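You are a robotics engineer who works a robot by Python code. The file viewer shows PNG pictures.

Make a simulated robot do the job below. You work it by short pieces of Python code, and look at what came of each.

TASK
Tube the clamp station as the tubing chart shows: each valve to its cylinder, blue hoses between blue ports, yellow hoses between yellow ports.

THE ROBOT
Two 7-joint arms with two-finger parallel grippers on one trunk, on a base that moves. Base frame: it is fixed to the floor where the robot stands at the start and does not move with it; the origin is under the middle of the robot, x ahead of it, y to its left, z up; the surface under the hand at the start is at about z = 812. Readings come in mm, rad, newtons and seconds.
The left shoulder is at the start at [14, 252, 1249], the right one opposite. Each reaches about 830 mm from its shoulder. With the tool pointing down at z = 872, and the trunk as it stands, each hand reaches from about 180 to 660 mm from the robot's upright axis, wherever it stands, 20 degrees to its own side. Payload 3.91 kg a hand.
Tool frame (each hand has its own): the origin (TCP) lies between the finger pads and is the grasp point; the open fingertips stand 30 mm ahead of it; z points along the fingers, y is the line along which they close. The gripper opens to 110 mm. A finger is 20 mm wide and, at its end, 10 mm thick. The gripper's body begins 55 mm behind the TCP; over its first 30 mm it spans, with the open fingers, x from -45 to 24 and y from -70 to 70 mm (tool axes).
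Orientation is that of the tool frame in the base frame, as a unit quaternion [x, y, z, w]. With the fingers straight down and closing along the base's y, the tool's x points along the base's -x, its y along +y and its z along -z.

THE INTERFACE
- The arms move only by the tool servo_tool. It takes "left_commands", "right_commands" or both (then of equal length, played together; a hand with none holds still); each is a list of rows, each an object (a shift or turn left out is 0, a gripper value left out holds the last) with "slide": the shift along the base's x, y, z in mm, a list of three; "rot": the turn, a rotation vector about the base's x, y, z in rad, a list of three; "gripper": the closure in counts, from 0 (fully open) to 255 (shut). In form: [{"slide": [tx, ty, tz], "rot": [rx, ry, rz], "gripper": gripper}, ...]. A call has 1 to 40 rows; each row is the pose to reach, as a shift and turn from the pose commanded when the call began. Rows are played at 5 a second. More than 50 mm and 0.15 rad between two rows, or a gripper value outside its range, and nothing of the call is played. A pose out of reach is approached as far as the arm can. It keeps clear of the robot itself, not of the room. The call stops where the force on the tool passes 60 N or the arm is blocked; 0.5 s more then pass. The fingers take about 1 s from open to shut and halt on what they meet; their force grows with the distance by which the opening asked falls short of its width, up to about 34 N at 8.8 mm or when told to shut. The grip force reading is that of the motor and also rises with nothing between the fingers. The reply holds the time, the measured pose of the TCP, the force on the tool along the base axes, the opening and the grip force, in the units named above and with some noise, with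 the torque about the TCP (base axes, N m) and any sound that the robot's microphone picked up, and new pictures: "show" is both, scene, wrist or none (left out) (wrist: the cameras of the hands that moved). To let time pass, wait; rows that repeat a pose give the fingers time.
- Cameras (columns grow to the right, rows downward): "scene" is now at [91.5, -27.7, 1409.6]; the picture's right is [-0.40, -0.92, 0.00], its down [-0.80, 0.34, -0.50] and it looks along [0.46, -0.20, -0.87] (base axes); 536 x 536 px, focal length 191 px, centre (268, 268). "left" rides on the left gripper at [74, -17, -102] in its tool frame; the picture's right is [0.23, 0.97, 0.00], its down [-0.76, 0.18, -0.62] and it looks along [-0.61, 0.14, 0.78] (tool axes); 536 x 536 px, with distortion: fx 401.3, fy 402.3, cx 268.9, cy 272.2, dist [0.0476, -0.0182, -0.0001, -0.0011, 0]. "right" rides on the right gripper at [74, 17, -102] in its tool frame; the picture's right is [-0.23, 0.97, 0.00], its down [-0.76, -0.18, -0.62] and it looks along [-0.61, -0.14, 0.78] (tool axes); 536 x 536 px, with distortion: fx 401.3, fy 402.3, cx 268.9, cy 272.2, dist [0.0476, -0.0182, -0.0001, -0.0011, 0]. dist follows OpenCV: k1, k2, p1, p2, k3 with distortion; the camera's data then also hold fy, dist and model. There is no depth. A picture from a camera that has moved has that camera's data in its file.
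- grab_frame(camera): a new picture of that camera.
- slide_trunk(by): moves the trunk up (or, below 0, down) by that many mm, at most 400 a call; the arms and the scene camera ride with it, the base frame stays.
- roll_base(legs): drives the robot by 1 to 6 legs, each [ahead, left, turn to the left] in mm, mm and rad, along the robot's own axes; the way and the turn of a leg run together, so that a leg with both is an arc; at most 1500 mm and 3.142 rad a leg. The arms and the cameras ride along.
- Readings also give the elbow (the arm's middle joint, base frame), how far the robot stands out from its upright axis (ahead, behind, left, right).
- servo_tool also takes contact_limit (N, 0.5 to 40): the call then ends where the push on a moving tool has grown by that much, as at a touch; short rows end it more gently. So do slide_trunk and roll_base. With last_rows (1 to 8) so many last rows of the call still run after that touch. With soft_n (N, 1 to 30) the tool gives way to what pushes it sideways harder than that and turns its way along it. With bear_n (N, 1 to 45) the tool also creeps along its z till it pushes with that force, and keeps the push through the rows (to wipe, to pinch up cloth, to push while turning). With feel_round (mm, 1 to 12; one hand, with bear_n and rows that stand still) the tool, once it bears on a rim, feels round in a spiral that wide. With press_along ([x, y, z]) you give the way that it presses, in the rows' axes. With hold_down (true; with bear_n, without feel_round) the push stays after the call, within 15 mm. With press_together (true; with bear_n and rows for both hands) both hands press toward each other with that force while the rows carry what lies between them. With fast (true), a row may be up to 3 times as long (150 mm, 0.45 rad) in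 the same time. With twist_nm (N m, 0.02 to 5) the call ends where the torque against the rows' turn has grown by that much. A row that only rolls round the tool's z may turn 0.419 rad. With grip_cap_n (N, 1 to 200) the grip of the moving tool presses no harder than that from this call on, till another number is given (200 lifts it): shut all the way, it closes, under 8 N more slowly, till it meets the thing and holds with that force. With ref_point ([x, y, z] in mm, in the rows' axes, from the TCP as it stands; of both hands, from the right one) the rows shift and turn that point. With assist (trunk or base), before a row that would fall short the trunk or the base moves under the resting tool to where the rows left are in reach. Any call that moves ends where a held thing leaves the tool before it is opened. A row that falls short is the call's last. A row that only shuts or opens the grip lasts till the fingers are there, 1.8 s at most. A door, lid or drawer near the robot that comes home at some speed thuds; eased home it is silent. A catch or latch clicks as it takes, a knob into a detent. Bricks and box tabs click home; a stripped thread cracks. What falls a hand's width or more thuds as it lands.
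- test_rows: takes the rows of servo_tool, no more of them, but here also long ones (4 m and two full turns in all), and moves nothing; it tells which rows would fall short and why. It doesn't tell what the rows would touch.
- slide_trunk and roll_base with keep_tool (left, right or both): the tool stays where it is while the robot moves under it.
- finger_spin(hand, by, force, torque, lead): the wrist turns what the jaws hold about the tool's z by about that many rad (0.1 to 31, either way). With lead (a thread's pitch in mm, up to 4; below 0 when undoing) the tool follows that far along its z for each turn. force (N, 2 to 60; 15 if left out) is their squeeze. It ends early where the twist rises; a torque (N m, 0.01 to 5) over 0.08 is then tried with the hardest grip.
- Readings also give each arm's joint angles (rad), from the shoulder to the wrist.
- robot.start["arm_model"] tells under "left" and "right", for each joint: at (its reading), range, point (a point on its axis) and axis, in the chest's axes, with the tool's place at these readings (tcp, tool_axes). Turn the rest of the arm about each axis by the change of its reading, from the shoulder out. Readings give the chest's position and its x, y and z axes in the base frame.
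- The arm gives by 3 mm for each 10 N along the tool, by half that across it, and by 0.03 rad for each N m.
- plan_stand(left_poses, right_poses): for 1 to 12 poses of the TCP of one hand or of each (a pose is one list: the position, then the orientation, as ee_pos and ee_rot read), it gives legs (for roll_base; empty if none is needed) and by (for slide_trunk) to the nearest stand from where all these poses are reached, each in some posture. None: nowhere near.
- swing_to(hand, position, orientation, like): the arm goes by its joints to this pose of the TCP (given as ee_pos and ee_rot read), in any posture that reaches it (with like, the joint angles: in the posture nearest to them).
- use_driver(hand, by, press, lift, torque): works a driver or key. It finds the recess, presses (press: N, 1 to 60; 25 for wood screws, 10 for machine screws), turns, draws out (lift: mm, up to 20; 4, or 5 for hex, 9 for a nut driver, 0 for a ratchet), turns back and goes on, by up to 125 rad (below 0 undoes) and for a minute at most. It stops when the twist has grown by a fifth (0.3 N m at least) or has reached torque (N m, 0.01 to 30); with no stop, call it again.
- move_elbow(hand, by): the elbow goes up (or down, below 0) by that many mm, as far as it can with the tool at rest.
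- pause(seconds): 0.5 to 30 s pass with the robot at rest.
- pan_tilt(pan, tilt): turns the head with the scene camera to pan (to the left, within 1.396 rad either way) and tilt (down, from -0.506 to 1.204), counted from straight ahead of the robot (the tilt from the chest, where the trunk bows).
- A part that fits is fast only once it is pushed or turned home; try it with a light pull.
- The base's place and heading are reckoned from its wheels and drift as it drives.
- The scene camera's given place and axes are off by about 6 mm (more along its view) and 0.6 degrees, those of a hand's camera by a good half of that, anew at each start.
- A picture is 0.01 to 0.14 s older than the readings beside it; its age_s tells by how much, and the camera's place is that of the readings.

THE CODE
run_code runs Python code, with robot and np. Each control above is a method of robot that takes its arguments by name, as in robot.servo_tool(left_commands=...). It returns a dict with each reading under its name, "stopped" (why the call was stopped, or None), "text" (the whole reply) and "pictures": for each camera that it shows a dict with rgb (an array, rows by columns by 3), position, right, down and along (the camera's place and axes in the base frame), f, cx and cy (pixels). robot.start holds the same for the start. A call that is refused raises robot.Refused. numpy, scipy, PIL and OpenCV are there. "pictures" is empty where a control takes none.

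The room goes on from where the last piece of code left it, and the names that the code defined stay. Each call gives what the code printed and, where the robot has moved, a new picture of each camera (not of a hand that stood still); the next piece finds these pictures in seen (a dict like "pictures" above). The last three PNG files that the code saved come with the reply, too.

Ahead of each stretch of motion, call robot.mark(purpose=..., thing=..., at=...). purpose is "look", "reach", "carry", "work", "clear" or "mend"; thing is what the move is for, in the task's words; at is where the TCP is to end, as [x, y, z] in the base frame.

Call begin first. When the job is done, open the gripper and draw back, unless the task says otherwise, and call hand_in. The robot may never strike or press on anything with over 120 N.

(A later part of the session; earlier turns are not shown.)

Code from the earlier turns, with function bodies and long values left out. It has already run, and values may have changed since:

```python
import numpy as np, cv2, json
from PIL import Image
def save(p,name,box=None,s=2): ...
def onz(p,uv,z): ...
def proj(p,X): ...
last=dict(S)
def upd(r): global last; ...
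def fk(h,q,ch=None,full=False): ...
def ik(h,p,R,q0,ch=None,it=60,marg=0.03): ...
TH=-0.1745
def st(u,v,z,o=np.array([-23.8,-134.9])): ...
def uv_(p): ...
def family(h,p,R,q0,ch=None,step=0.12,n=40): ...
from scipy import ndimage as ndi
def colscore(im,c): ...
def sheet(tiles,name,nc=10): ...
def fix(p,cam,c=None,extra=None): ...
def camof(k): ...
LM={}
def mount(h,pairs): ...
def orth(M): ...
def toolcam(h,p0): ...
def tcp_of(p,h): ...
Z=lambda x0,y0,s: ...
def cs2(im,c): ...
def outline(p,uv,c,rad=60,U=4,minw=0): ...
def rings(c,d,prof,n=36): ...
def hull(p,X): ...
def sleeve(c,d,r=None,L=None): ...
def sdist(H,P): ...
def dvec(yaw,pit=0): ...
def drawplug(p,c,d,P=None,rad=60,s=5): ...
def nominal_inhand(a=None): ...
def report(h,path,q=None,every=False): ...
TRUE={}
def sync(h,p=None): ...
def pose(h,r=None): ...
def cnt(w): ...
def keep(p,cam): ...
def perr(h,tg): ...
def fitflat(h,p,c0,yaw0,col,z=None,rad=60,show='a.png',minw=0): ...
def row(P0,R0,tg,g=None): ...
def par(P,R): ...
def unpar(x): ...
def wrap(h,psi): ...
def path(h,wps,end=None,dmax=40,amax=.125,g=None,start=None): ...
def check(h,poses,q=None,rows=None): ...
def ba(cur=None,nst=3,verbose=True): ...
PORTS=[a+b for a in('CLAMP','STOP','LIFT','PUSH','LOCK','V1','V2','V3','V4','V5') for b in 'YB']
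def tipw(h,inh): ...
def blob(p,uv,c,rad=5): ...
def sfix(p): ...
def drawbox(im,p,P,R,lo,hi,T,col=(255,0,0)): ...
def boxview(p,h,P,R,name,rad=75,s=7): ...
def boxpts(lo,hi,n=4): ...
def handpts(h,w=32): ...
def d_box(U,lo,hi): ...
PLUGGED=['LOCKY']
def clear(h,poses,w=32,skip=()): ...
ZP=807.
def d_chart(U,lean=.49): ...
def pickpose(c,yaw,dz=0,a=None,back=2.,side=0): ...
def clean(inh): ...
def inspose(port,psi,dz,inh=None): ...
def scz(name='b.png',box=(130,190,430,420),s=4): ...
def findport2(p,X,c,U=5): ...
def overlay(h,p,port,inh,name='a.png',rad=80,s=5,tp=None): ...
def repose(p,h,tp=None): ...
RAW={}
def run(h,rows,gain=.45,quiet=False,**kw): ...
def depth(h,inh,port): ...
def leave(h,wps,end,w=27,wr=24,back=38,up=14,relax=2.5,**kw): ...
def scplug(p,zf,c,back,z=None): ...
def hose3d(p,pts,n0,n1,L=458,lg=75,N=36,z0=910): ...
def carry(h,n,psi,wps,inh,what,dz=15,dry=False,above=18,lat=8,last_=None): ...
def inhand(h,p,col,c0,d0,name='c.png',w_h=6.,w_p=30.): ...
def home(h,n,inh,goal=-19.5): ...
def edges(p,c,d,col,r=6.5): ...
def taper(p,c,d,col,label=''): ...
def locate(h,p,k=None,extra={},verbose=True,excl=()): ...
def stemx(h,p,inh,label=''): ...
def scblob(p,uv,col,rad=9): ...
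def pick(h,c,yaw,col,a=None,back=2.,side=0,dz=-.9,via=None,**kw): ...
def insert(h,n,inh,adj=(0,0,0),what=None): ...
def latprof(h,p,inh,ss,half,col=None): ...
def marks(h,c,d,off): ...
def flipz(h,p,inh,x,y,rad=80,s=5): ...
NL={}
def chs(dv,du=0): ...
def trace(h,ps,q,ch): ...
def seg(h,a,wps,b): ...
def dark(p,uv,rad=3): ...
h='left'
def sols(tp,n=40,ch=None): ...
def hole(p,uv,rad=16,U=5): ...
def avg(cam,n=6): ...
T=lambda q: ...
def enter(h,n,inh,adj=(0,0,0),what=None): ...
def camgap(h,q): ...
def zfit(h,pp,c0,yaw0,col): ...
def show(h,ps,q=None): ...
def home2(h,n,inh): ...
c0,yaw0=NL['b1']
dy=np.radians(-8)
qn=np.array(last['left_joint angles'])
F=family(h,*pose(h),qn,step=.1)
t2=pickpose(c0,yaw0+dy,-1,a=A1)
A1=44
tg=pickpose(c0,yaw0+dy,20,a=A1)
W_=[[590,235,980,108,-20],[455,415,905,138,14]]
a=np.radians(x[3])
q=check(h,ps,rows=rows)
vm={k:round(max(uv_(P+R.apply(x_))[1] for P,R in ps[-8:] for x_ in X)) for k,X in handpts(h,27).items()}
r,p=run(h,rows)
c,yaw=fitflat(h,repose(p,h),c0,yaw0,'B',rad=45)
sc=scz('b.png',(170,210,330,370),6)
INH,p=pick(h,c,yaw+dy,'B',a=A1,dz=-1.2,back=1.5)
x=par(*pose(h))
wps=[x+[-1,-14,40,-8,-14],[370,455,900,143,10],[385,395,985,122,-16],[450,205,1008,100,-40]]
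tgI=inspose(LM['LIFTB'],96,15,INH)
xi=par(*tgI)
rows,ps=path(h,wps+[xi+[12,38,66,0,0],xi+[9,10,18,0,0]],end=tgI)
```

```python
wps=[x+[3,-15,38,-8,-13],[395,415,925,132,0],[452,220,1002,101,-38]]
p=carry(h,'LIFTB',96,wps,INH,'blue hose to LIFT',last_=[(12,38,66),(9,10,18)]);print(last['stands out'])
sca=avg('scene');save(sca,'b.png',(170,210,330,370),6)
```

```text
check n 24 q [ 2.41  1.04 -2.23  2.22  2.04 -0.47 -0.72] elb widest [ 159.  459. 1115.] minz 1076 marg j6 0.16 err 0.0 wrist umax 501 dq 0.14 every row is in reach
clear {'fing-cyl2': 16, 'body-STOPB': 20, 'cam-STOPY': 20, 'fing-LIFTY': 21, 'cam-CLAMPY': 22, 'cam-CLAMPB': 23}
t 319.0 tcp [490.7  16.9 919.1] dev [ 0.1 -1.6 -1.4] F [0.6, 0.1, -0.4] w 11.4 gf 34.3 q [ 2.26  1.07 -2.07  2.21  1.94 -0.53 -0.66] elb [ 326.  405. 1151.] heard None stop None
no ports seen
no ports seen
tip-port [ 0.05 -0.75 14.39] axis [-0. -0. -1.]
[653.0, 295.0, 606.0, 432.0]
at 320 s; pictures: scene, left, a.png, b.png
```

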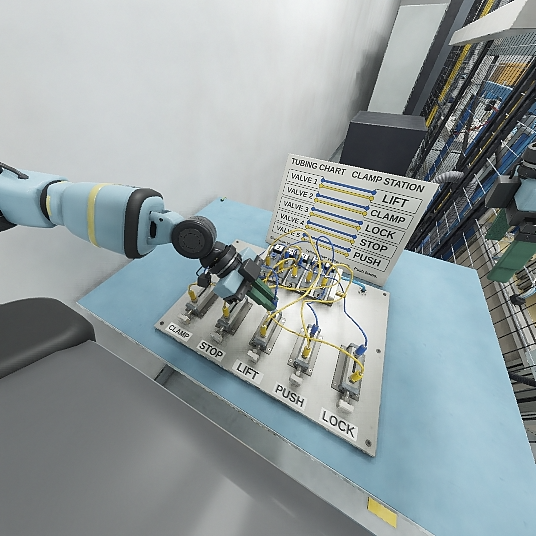

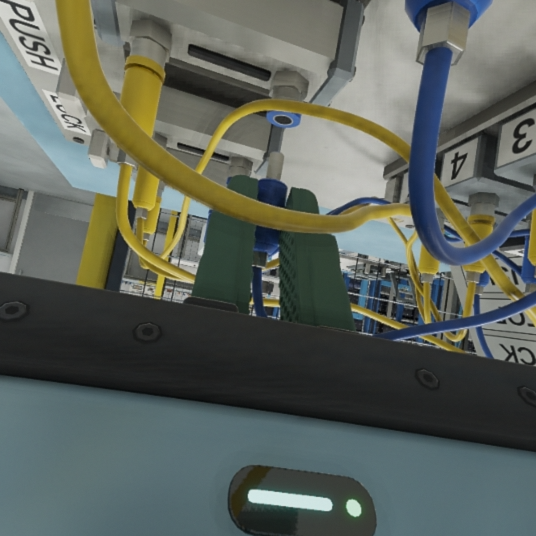

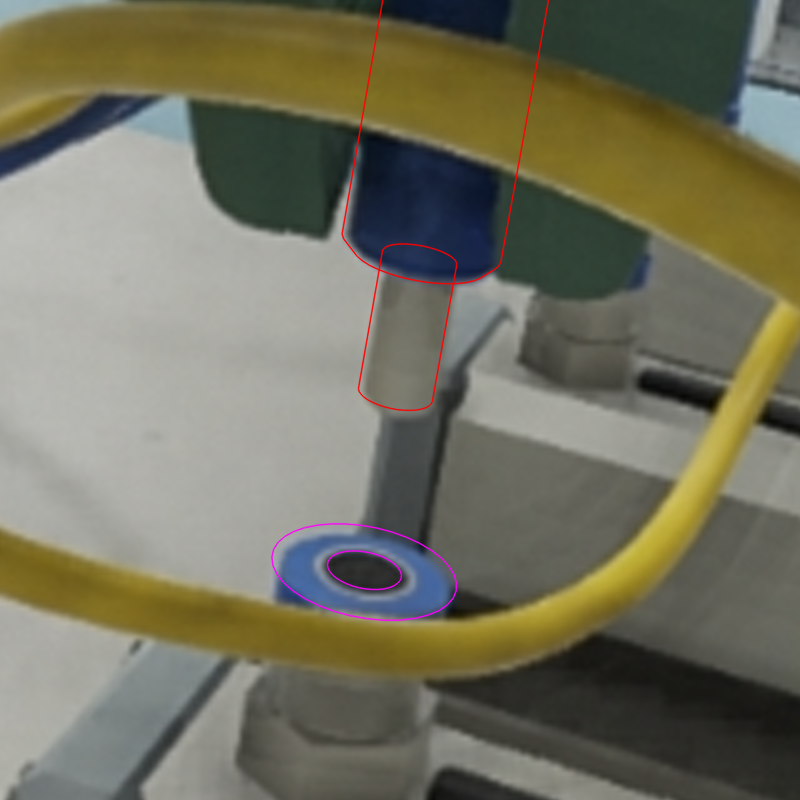

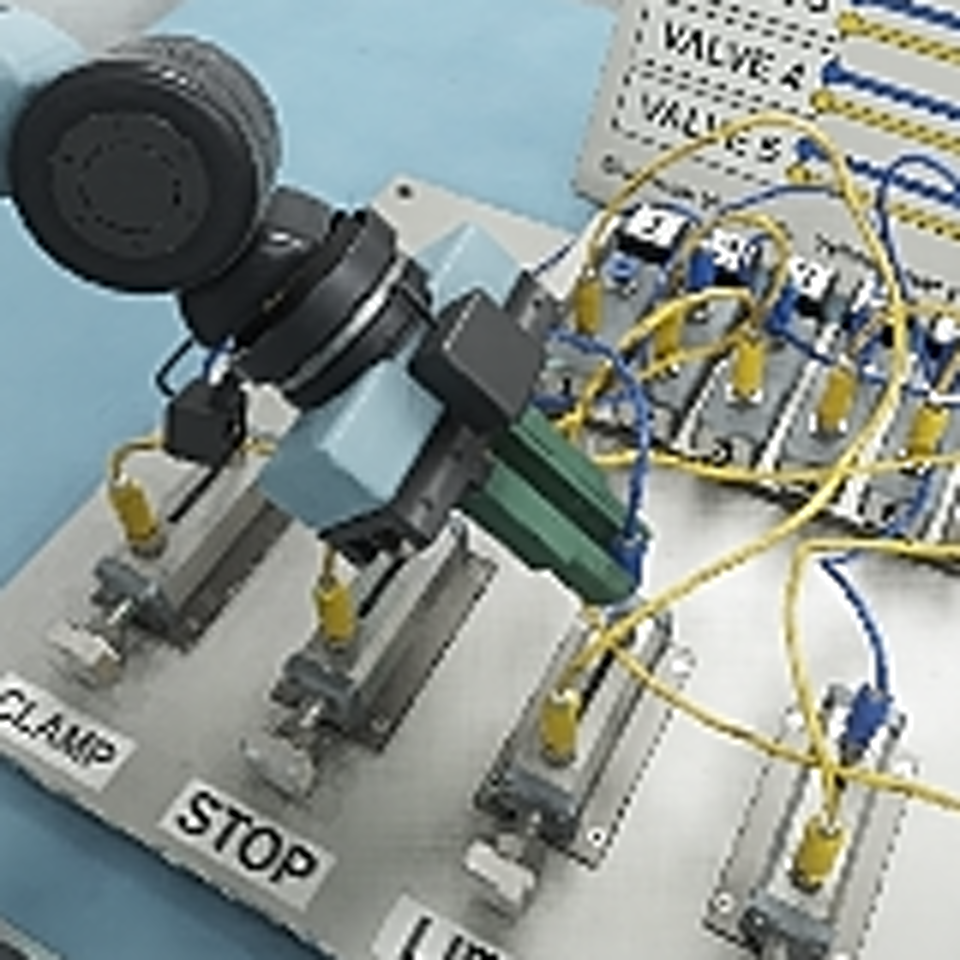

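```python
pa=avg('left',4)
u,a=hole(pa,proj(fix(repose(pa,h),h),LM['LIFTB']));print(u,proj(fix(repose(pa,h),h),LM['LIFTB']),a)
TRUE[h],D=locate(h,repose(pa,h),extra={'LIFTB':u});print(tipw(h,INH)-LM['LIFTB'])
pf=fix(repose(pa,h),h);s_=7;x0,y0=100,10
im=cv2.warpAffine(np.ascontiguousarray(pa['rgb']),np.array([[s_,0,(.5-x0)*s_-.5],[0,s_,(.5-y0)*s_-.5]]),(100*s_,130*s_),flags=cv2.INTER_CUBIC)
T=lambda q:np.round(((q-[x0,y0]+.5)*s_-.5)*8).astype(np.int32)
cv2.polylines(im,[T(hull(pf,sleeve(LM['LIFTY']+[0,0,13.6],np.array([0,0,-1.]),6.5)))],True,(255,0,0),1,cv2.LINE_AA,3)
cv2.polylines(im,[T(hull(pf,rings(LM['LIFTY'],np.array([0,0,1.]),[(0,7.),(-3.5,7.)])))],True,(255,0,255),1,cv2.LINE_AA,3)
Image.fromarray(im).save('c.png')
print(proj(pf,LM['LIFTY']+st(0,1,0)-st(0,0,0))-proj(pf,LM['LIFTY']))
```

```text
[282.7  119.55] [283.6  120.52] 91.12
seen {'LIFTB': 0.0} shift [ 0.41 -0.1   0.25]
[ 0.47 -0.86 14.65]
[-0.12 -1.48]
at 320 s; pictures: c.png
```

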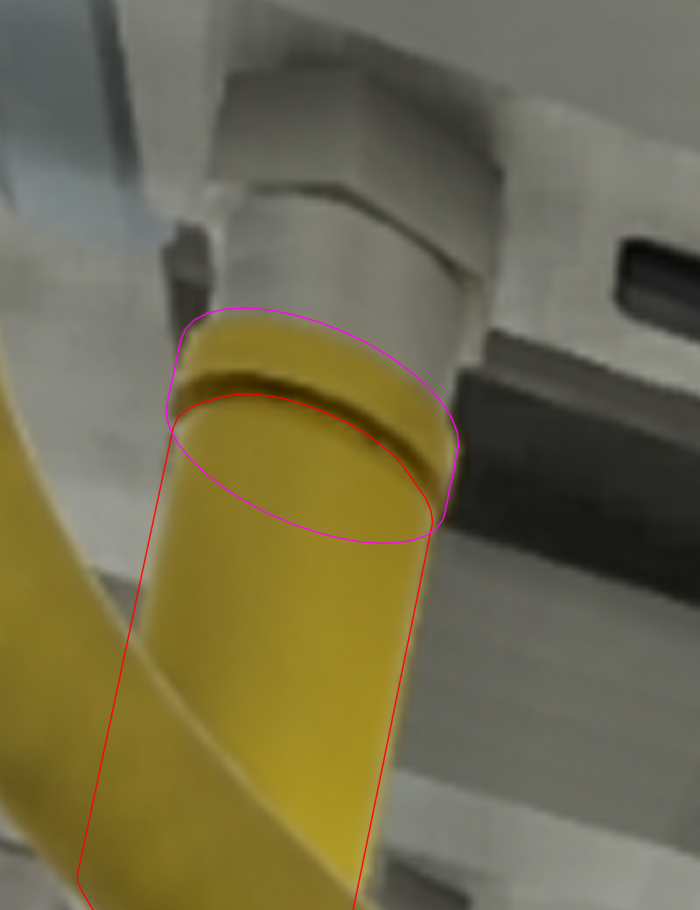

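```python
r,p,dd=enter(h,'LIFTB',INH,adj=st(.25,0,0)-st(0,0,0),what='push blue hose home into LIFT')
if not r['stopped'] and dd[2]<-1.5: ok,p=home2(h,'LIFTB',INH)
overlay(h,p,LM['LIFTB'],INH,tp=RAW[h]);print(PLUGGED[-3:])
sca=avg('scene',3);save(sca,'b.png',(150,190,310,350),6)
```

```text
t 321.7 tcp [490.9  17.5 900.3] dev [ 0.2 -1.   0.3] F [0.3, -2.8, 3.0] w 11.4 gf 34.3 q [ 2.25  1.06 -2.11  2.2   1.94 -0.49 -0.69] elb [ 328.  404. 1144.] heard None stop None
   depth [ 0.47 -1.26 -5.08]
t 322.9 tcp [491.1  18.3 894.1] dev [ 0.5 -0.3  8.1] F [0.1, 0.0, 18.4] w 11.4 gf 33.5 q [ 2.22  1.06 -2.1   2.19  1.94 -0.47 -0.72] elb [ 329.  403. 1138.] heard snap stop None
   depth [  0.92  -0.97 -11.1 ]
t 323.6 tcp [490.2  18.2 893.2] dev [-0.4 -0.3 -4.3] F [0.0, -4.5, -9.8] w 11.4 gf 34.2 q [ 2.23  1.06 -2.11  2.19  1.93 -0.49 -0.69] elb [ 332.  404. 1140.] heard None stop None
   depth [ -0.38  -0.13 -12.39]
tip-port [ -0.38  -0.13 -12.39] axis [-0.  0. -1.]
['LIFTY', 'V1Y', 'LIFTB']
at 324 s; pictures: scene, left, a.png, b.png
```

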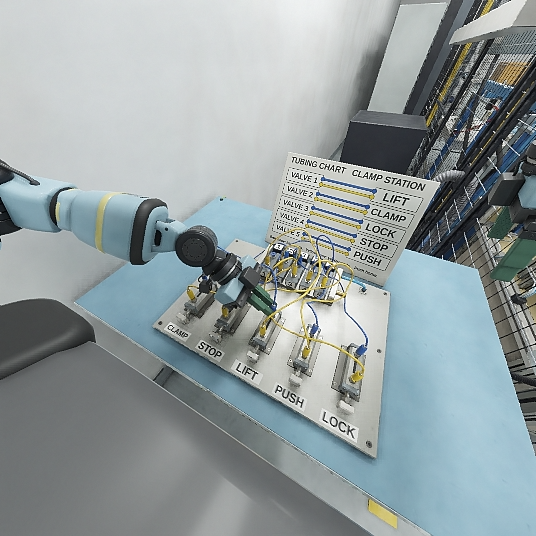

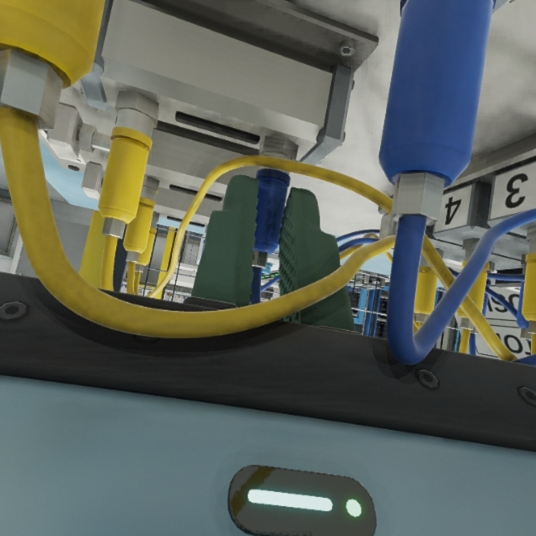

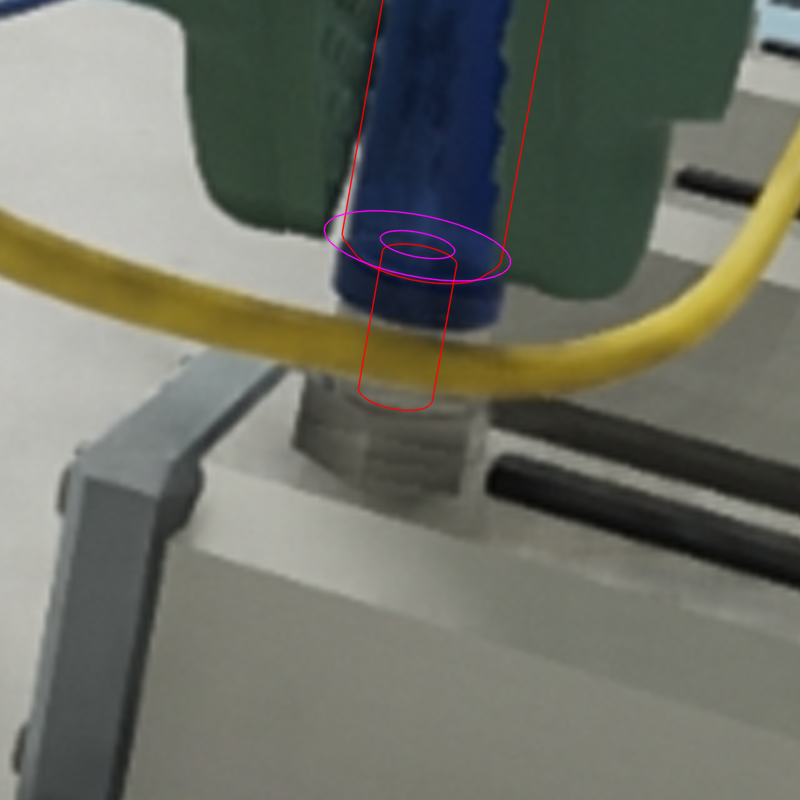

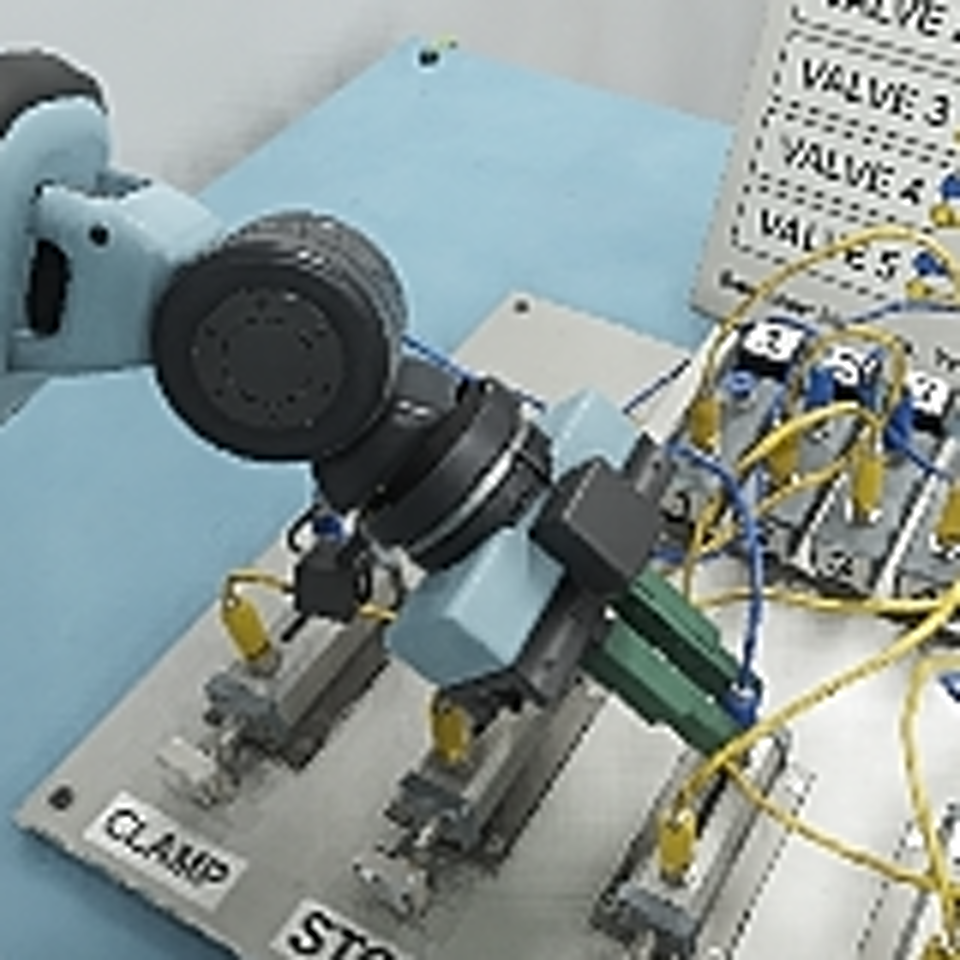

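```python
Zf=Z(150,190,6)
A=uv_(onz(sfix(sca),Zf(408,342),808));B=uv_(onz(sfix(sca),Zf(470,378),815));print(A,B)
d_=A[:2]-uv_(LM['LIFTB'])[:2];print(np.linalg.norm(d_),np.degrees(np.arctan2(*(A-B)[1::-1])))
dd_=np.array([np.cos(1.1),np.sin(1.1)]);cc=A[:2]+dd_*max(30,403-np.linalg.norm(d_));print(cc)
c0=st(cc[0],cc[1],ZP);yaw0=TH+np.radians(62)
tg=pickpose(c0,yaw0,45)
rows,ps=leave(h,[[505,165,1008,90,-24],[605,305,955,74,20]],tg,w=30,wr=22,back=48,up=60,relax=3.8)
check(h,ps,rows=rows);clear(h,ps[1:],27)
robot.mark(purpose='reach',thing='last blue hose, far end',at=pickpose(c0,yaw0,0)[0].tolist())
r,p=run(h,rows)
sc=scz('b.png',(170,210,330,370),6)
```

```text
[672.13 298.15 808.  ] [656.99 242.45 815.  ]
350.99442375865675 74.7946218710461
[695.72 344.5 ]
check n 19 q [ 2.28  0.78 -2.31  1.56  0.88 -1.34 -1.01] elb widest [ 250.  440. 1153.] minz 1143 marg j3 0.26 err 0.0 wrist umax 619 dq 0.18 every row is in reach
clear {'fing-LIFTB': 33, 'cam-CLAMPY': 36, 'fing-LIFTY': 36, 'cam-CLAMPB': 37, 'fing-STOPB': 42, 'fing-STOPY': 47}
t 328.3 tcp [687.7 330.4 871.4] dev [ 1.1  2.1 -1.3] F [0.1, 0.5, 1.3] w 30.3 gf 0.1 q [ 2.2   0.83 -2.17  1.57  0.81 -1.4  -1.07] elb [ 390.  353. 1138.] heard None stop None
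at 328 s; pictures: scene, left, b.png
```

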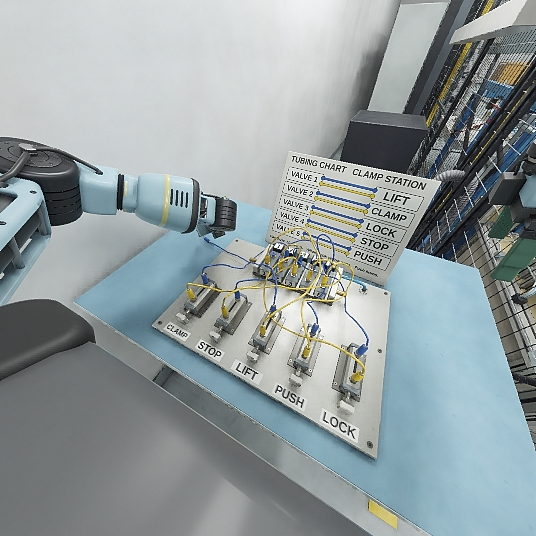

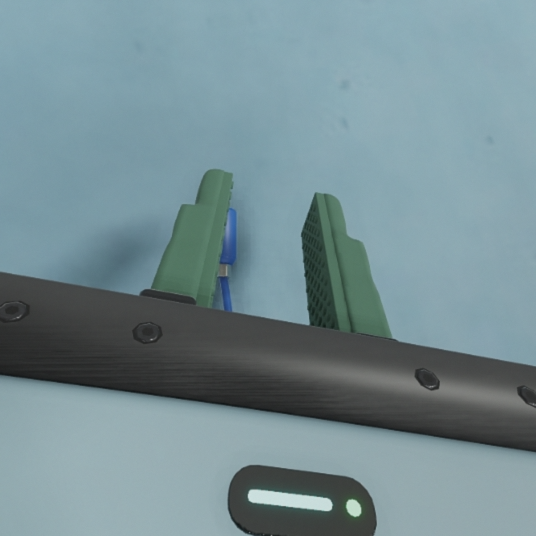

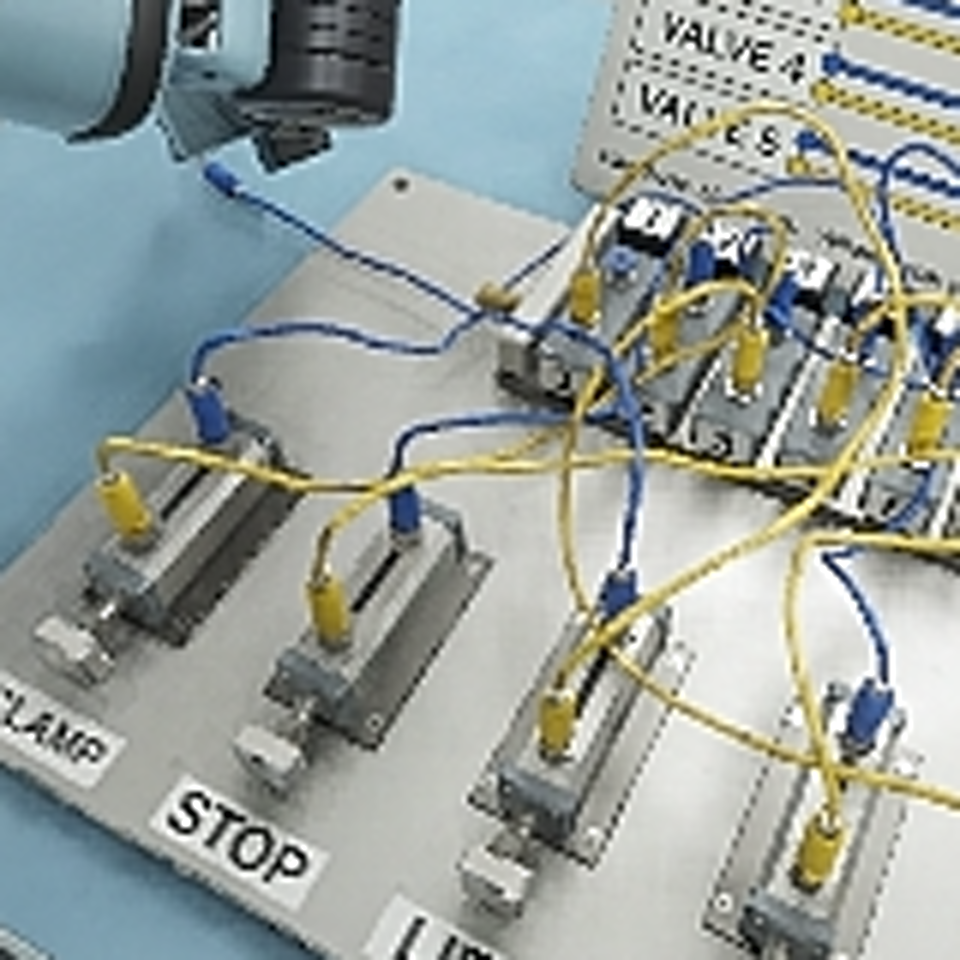

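```python
pp=repose(p,h);pf=fix(pp,h)
c1=onz(pf,np.array([223.5,236.]),ZP);print(uv_(c1))
c,yaw=fitflat(h,pp,c1,TH+np.radians(66),'B',rad=40,show='c.png')
if np.linalg.norm(c-c1)>5 or abs(yaw-TH-np.radians(66))>.2: c,yaw=c1,TH+np.radians(66)
tg=pickpose(c,yaw,15);rows,ps=path(h,[],end=tg,dmax=20,amax=.07)
r,p=run(h,rows)
c,yaw=fitflat(h,repose(p,h),c,yaw,'B',rad=50)
```

```text
[683.71 353.36 807.  ]
plug [684.35 353.17 807.  ] yaw 71.4 res 0.15 n 94
t 329.5 tcp [679.2 336.1 842.6] dev [0.9 0.3 0. ] F [-0.5, 0.3, -0.3] w 30.3 gf 0.1 q [ 2.12  0.77 -2.15  1.46  0.86 -1.46 -0.97] elb [ 403.  338. 1116.] heard None stop None
plug [682.35 352.62 807.  ] yaw 71.0 res 0.46 n 226
at 329 s; pictures: scene, left, c.png, a.png
```

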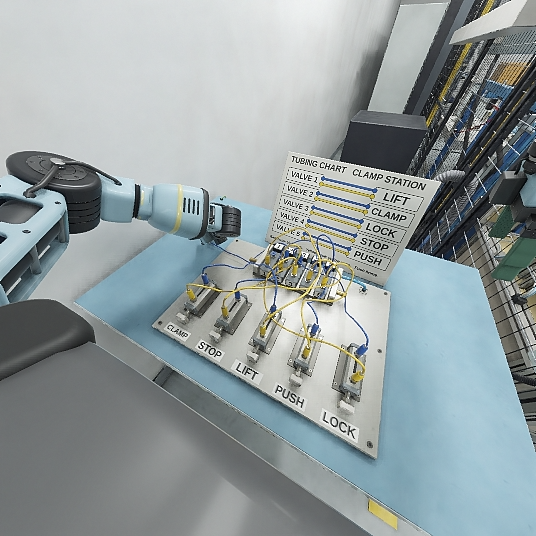

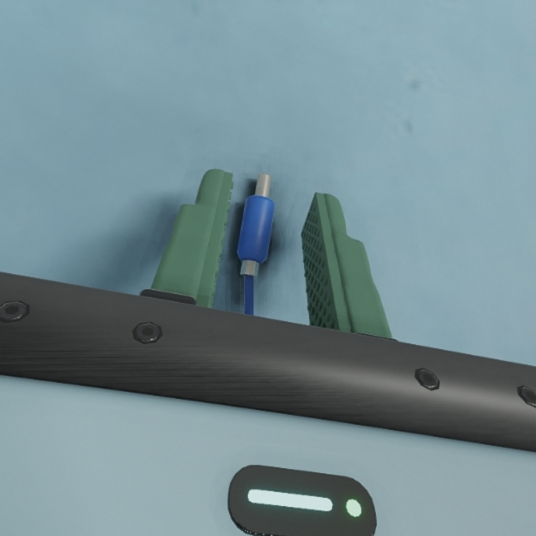

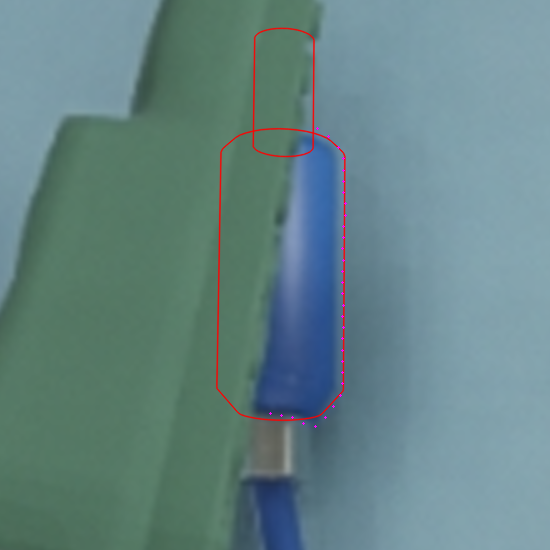

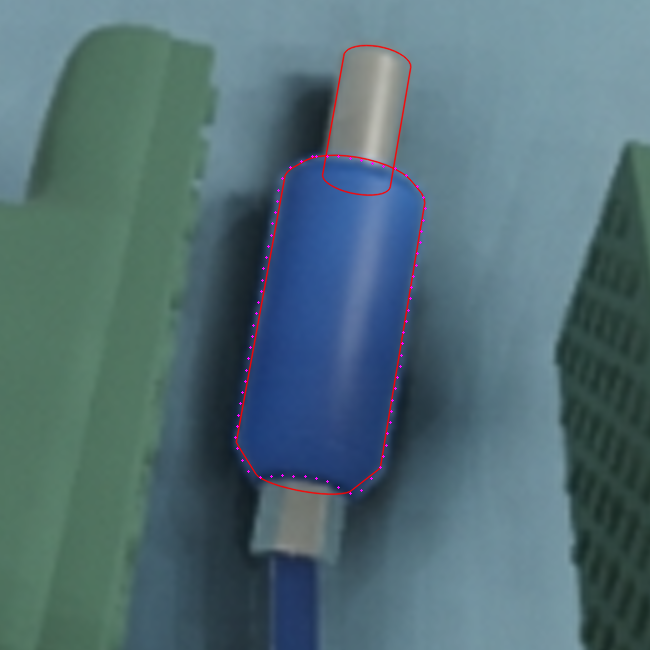

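```python
INH,p=pick(h,c,yaw,'B',dz=-1.1,via=[])
x=par(*pose(h))
wps=[x+[-2,-4,45,2,-9],[672,285,930,82,2],[672,190,955,92,-32]]
carry(h,'V1B',95,wps,INH,'blue hose to VALVE 1',last_=[(0,44,24),(0,16,7)],dry=True)
```

```text
t 330.9 tcp [676.7 335.7 827.5] dev [0.5 0.5 1. ] F [-0.3, -0.6, 3.0] w 11.3 gf 33.9 q [ 2.08  0.76 -2.15  1.45  0.84 -1.44 -0.94] elb [ 404.  333. 1109.] heard None stop None
   corner z 799.6 read 800.6 height 6.5
inhand [-3.12  0.   28.08] [0.64 0.   0.77] dx 1.0 res 0.22 n 59
check n 16 q [ 1.99  0.87 -1.6   1.42  2.15 -1.1  -1.1 ] elb widest [ 365.  376. 1123.] minz 1103 marg j3 0.45 err 0.0 wrist umax 675 dq 0.13 every row is in reach
clear {'fing-V1Y': 10, 'fing-solen': 12, 'fing-valves': 14, 'fing-V2B': 25, 'fing-silenc': 27, 'fing-V2Y': 30}
at 331 s; pictures: scene, left, c.png
```

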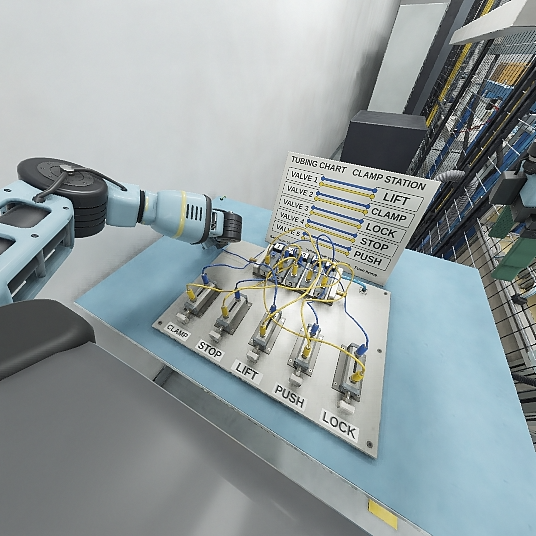

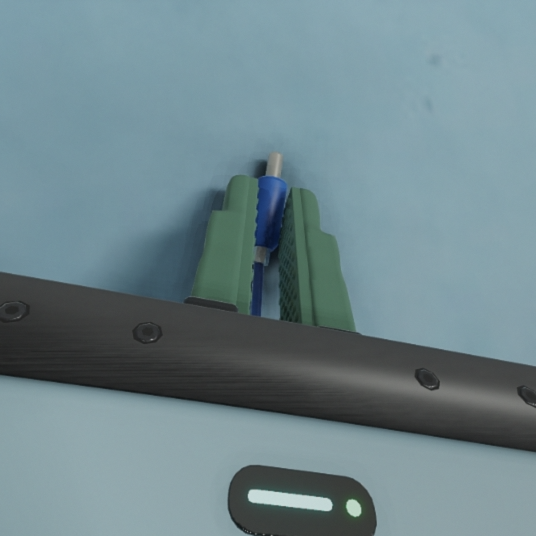

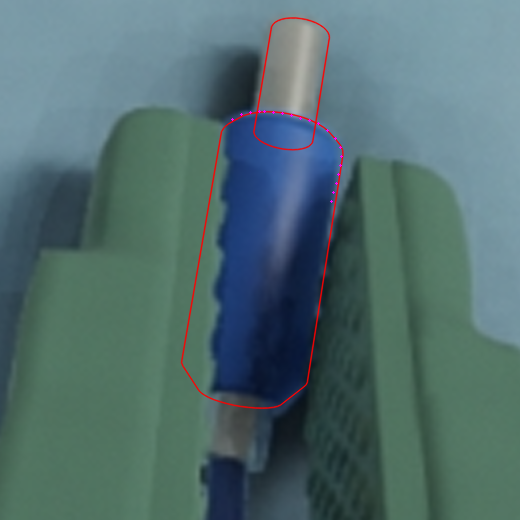

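```python
p=carry(h,'V1B',95,wps,INH,'blue hose to VALVE 1',last_=[(0,44,24),(0,16,7)])
sc=scz('b.png',(200,190,360,350),6)
```

```text
check n 16 q [ 1.99  0.87 -1.6   1.42  2.15 -1.1  -1.1 ] elb widest [ 365.  376. 1123.] minz 1103 marg j3 0.45 err 0.0 wrist umax 675 dq 0.13 every row is in reach
clear {'fing-V1Y': 10, 'fing-solen': 12, 'fing-valves': 14, 'fing-V2B': 25, 'fing-silenc': 27, 'fing-V2Y': 30}
t 334.6 tcp [667.9  97.2 927.6] dev [-1.5 -1.9 -0.2] F [-0.3, -0.5, -0.1] w 11.2 gf 33.9 q [ 2.    0.87 -1.6   1.43  2.15 -1.09 -1.09] elb [ 382.  356. 1103.] heard None stop None
seen {'V1B': 0.1} shift [-1.79 -0.62  1.06]
tip-port [-2.56 -1.48 15.96] axis [-0. -0. -1.]
at 335 s; pictures: scene, left, a.png, b.png
```

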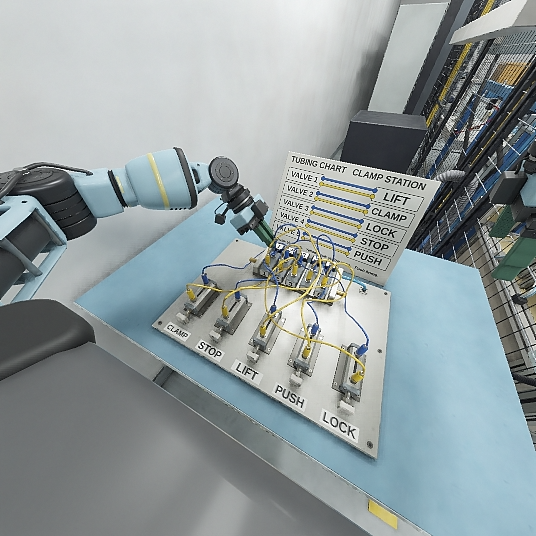

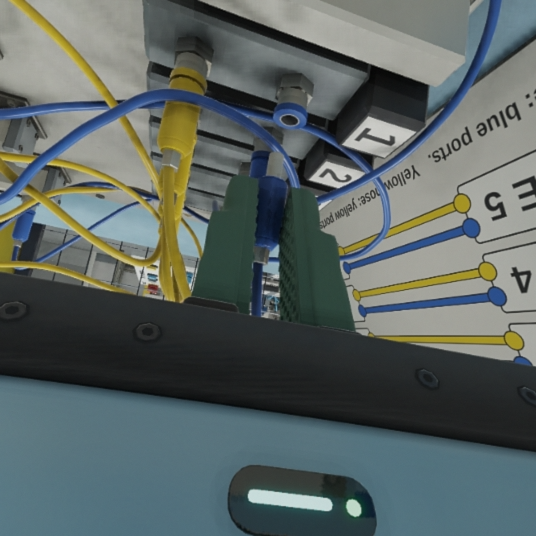

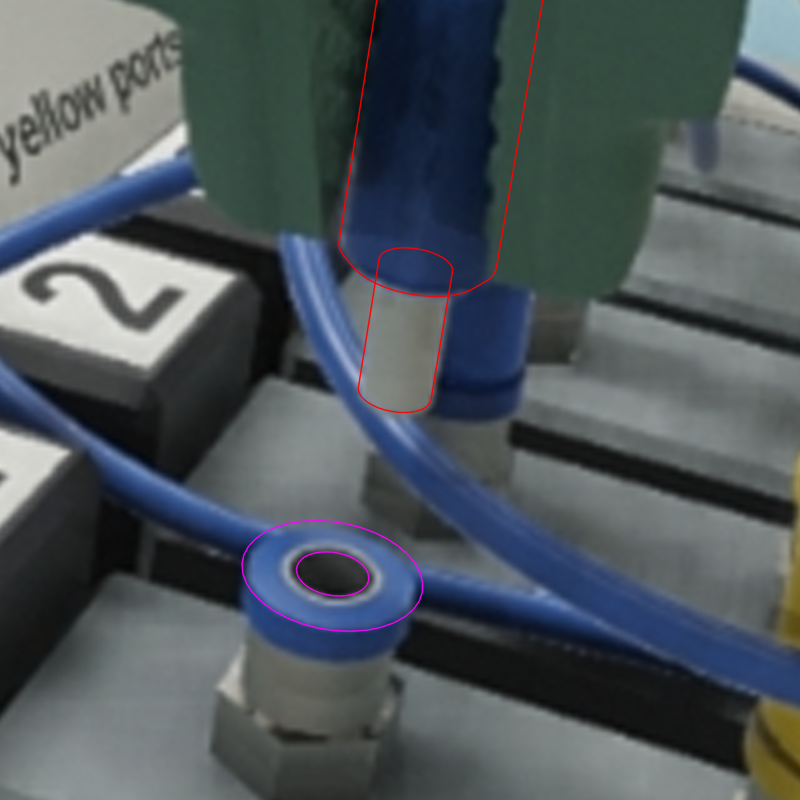

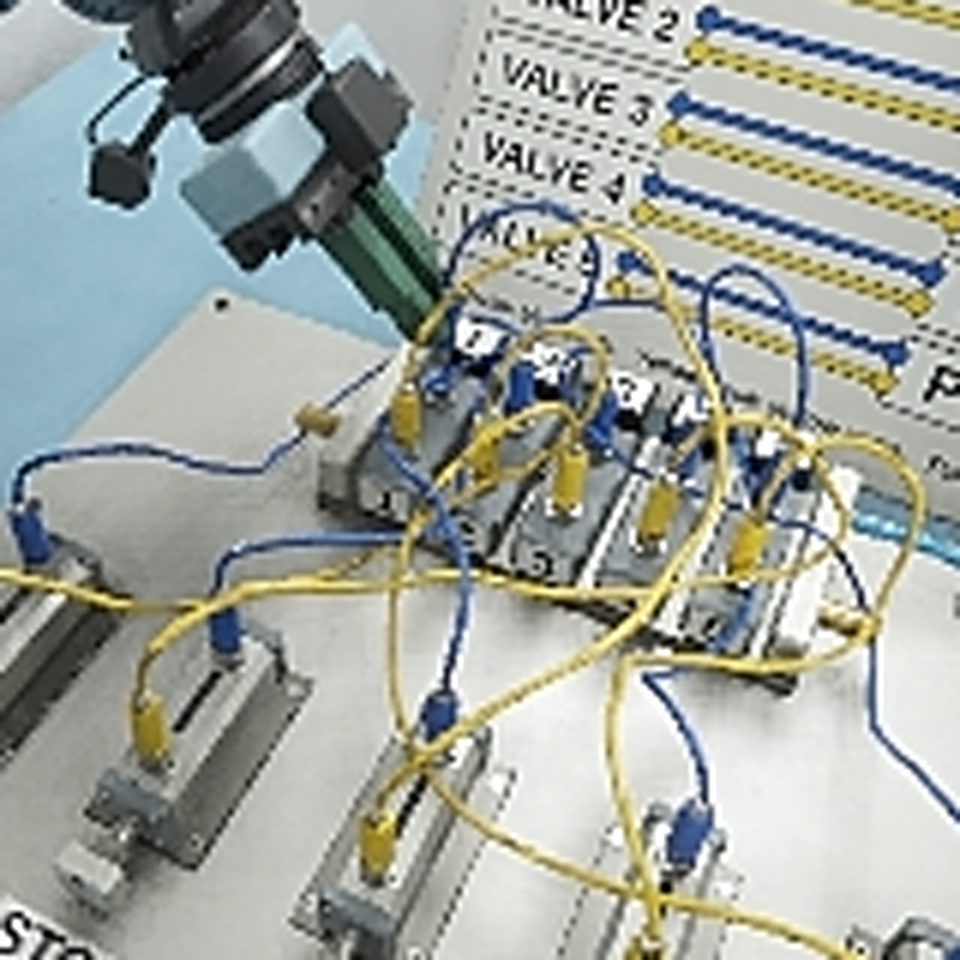

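```python
pa=avg('left',5);pf=fix(repose(pa,h),h)
save(pa,'c.png',(200,80,330,200),8)
im=pa['rgb'].astype(np.float32);bl=im[...,2]-(im[...,0]+im[...,1])/2
trk=np.array([(200,100),(225,111),(245,123),(262,135),(276,148),(287,161),(293,175)],float)
for i in range(1,len(trk)-1):
    t=trk[i+1]-trk[i-1];t/=np.linalg.norm(t);n=np.array([t[1],-t[0]]);s=np.arange(-12,12.01,.25)
    pr=np.mean([ndi.map_coordinates(bl,((trk[i]+k*t)[:,None]+n[:,None]*s)[::-1],order=3) for k in(-1,0,1)],0)
    j=np.argmax(pr*(abs(s)<4));th=pr[j]*.5;a=j;b=j
    while a>0 and pr[a]>th:a-=1
    while b<len(s)-1 and pr[b]>th:b+=1
    w=s[b]-s[a]-.25;cen=trk[i]+n*(s[a]+s[b])/2
    dv=onz(pf,cen,870)-pf['position'];dv/=dv@pf['along'];print(cen.round(1),'w',w,uv_(pf['position']+dv*1526/w).round(0))
print(uv_(LM['V1B']),uv_(tipw(h,INH)),(tipw(h,INH)-pf['position'])@pf['along'])
```

```text
[225.5 110. ] w 12.0 [644. 108. 891.]
[247.2 119.6] w 15.75 [648. 137. 910.]
[262.8 134. ] w 9.75 [660.  84. 881.]
[276.5 147.6] w 8.5 [671.  64. 873.]
[286.7 161.2] w 8.5 [676.  64. 878.]
[670.82  78.92 868.45] [668.56  77.02 884.41] 164.0011659293295
at 335 s; pictures: c.png
```

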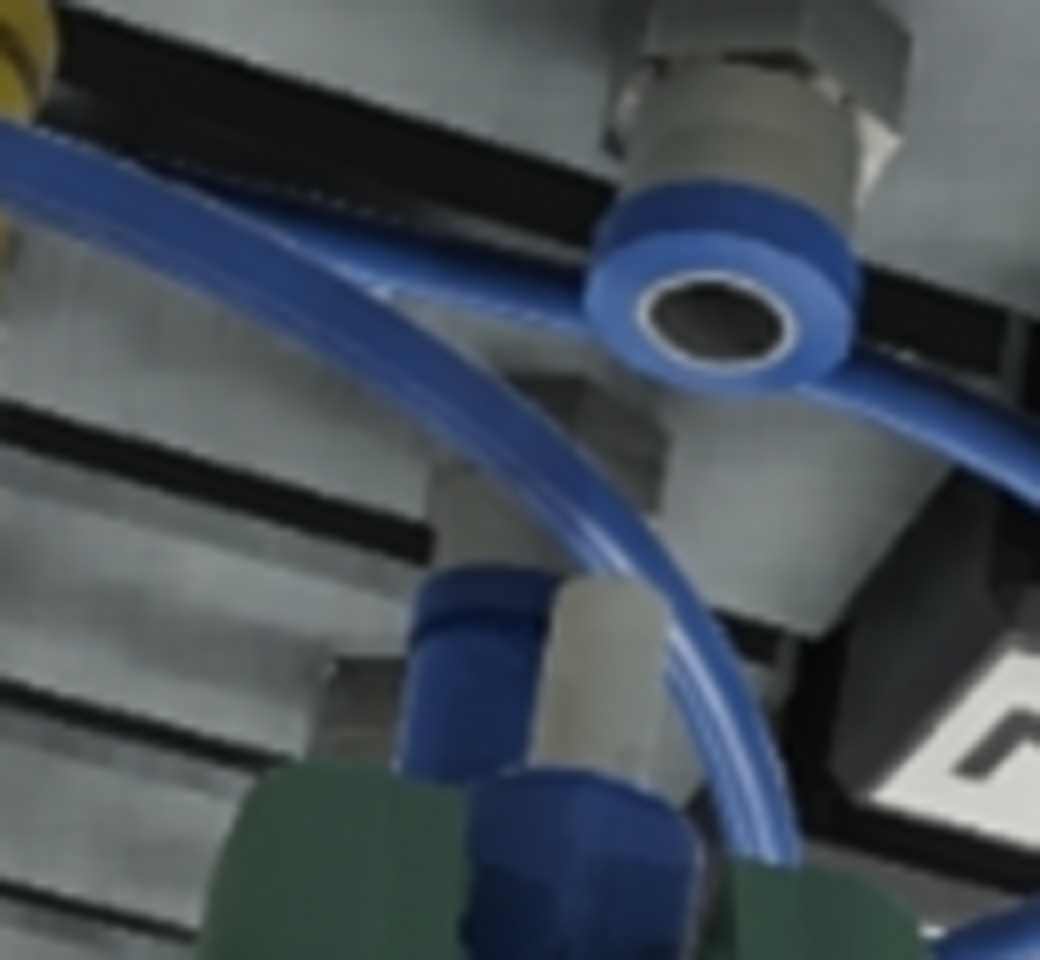

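```python
r,p,dd=enter(h,'V1B',INH,adj=st(.1,0,0)-st(0,0,0),what='push blue hose home into VALVE 1')
overlay(h,p,LM['V1B'],INH,tp=RAW[h])
```

```text
t 336.2 tcp [669.6  97.9 908.8] dev [ 0.2 -1.5  1.4] F [-1.3, -1.8, 4.2] w 11.2 gf 34.2 q [ 1.95  0.86 -1.59  1.4   2.15 -1.08 -1.13] elb [ 385.  357. 1093.] heard None stop None
   depth [ 0.12 -1.71 -3.98]
tip-port [ 0.12 -1.71 -3.98] axis [-0.   -0.01 -1.  ]
at 336 s; pictures: scene, left, a.png
```

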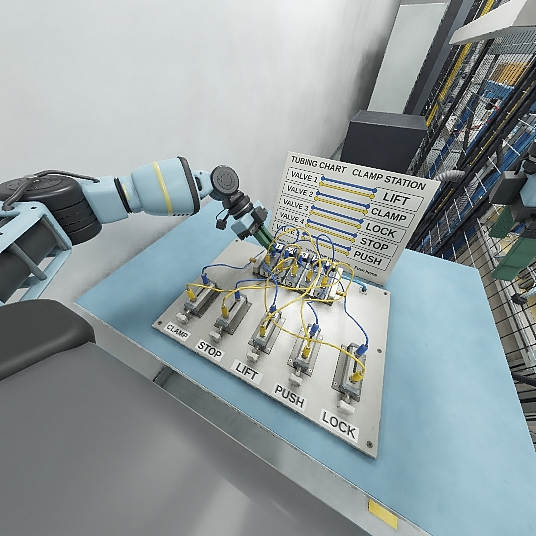

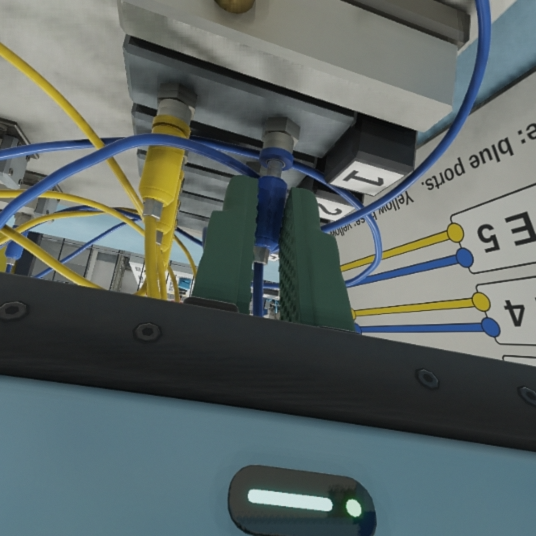

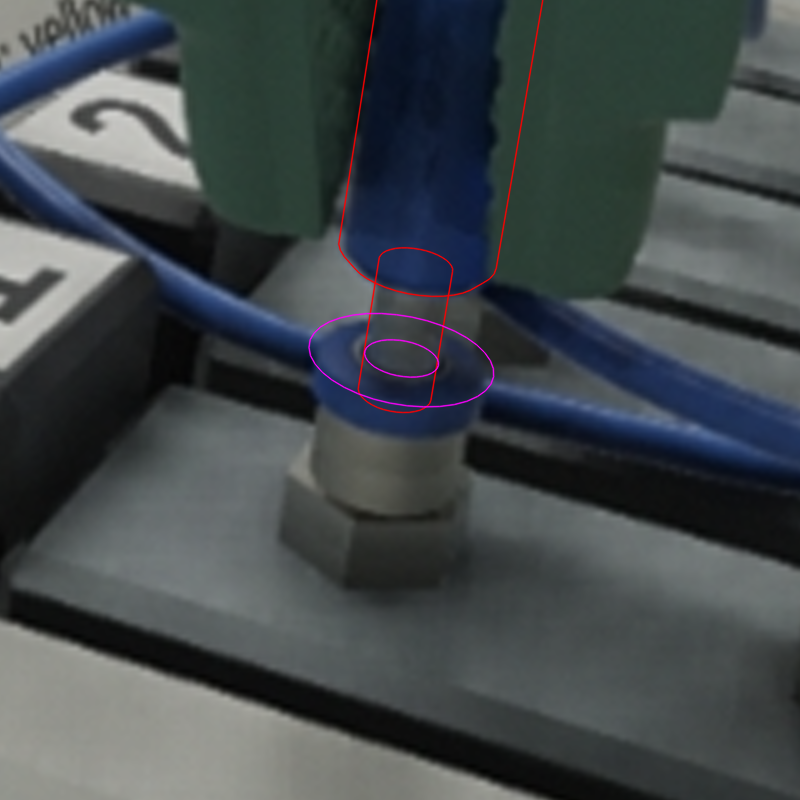

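```python
ok,p=home2(h,'V1B',INH)
overlay(h,p,LM['V1B'],INH,tp=RAW[h]);print(ok,len(PLUGGED),set(PORTS)-set(PLUGGED))
```

```text
t 337.2 tcp [669.   98.9 900.2] dev [-0.3 -0.4  6.8] F [-4.8, -3.4, 13.6] w 11.2 gf 34.1 q [ 1.93  0.85 -1.58  1.39  2.15 -1.07 -1.16] elb [ 386.  356. 1088.] heard snap stop None
   depth [ -0.37  -1.09 -12.34]
t 338.1 tcp [670.7  98.7 900.7] dev [ 1.4 -0.9 -4.1] F [-2.3, -2.9, -4.8] w 11.2 gf 33.6 q [ 1.94  0.85 -1.61  1.39  2.15 -1.07 -1.15] elb [ 388.  352. 1091.] heard None stop None
   depth [  1.23  -0.85 -12.16]
tip-port [  1.23  -0.85 -12.16] axis [-0.01  0.   -1.  ]
True 20 set()
at 338 s; pictures: scene, left, a.png
```

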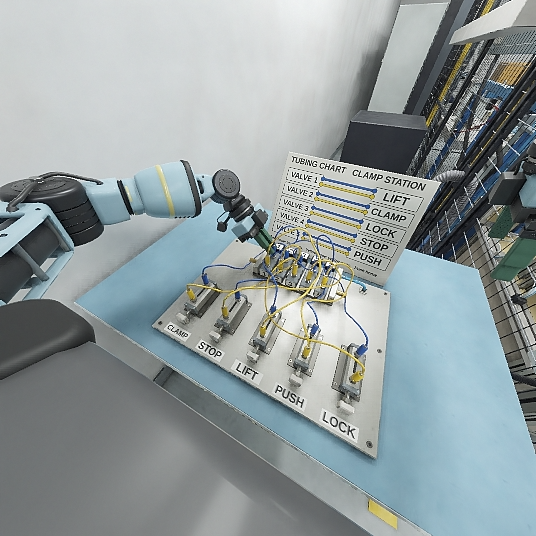

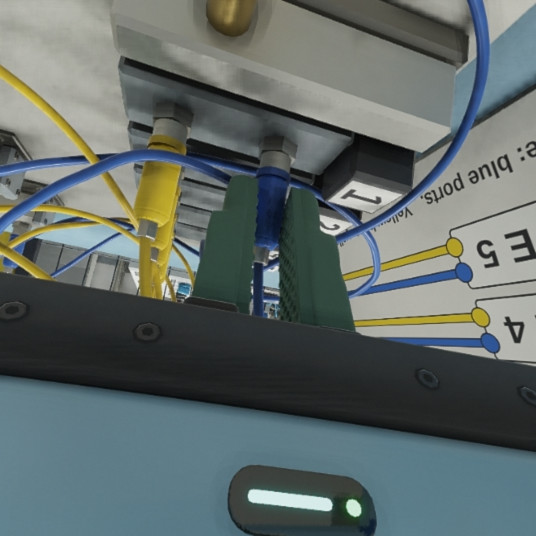

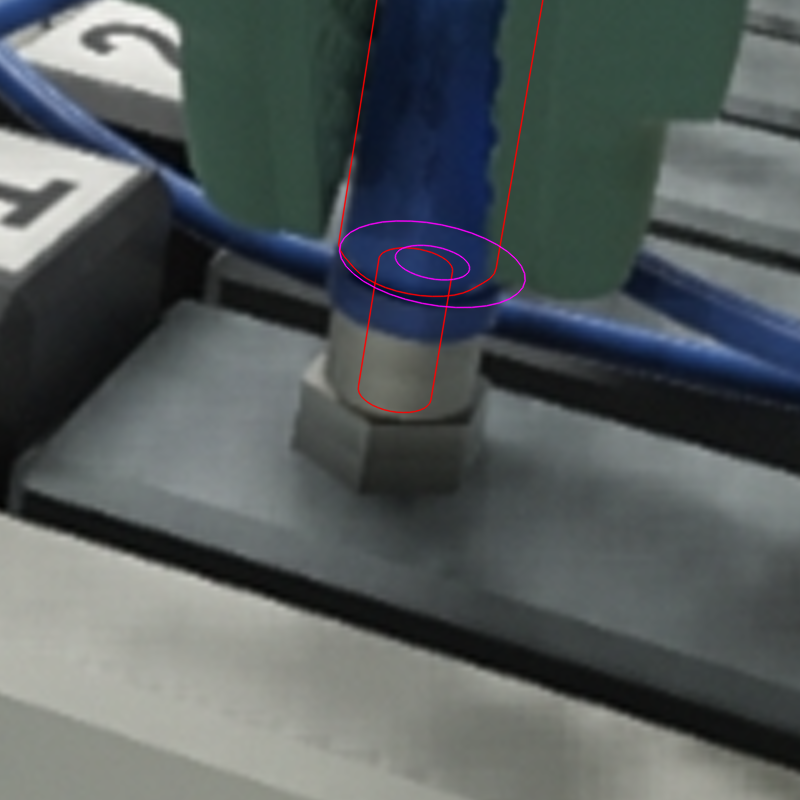

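```python
end=unpar(np.array([590,275,1015,95,-22.]))
rows,ps=leave(h,[],end,w=27,wr=21,back=55,up=62,relax=3.8)
for r_ in rows[-4:]: r_['gripper']=0
check(h,ps,rows=rows)
robot.mark(purpose='clear',thing='blue hose at VALVE 1',at=end[0].tolist())
r,p=run(h,rows)
sca=avg('scene',8);save(sca,'b.png',(165,150,445,430),4)
save(sca,'c.png',(245,220,365,320),10)
pa=avg('left',4);Image.fromarray(cv2.resize(pa['rgb'][:340],None,fx=2.5,fy=2.5,interpolation=cv2.INTER_CUBIC)[::-1,::-1].copy()).save('a.png')
```

```text
check n 8 q [ 2.29  1.21 -1.6   1.52  2.   -1.6  -1.12] elb widest [ 287.  427. 1154.] minz 1098 marg j6 0.40 err 0.0 wrist umax 659 dq 0.08 every row is in reach
t 340.5 tcp [ 591.1  289.9 1040.2] dev [2.4 0.1 1. ] F [-0.1, 0.1, -0.1] w 109.9 gf 0.0 q [ 2.23  1.21 -1.54  1.51  1.97 -1.61 -1.13] elb [ 291.  425. 1156.] heard None stop None
at 340 s; pictures: scene, left, b.png, c.png, a.png
```

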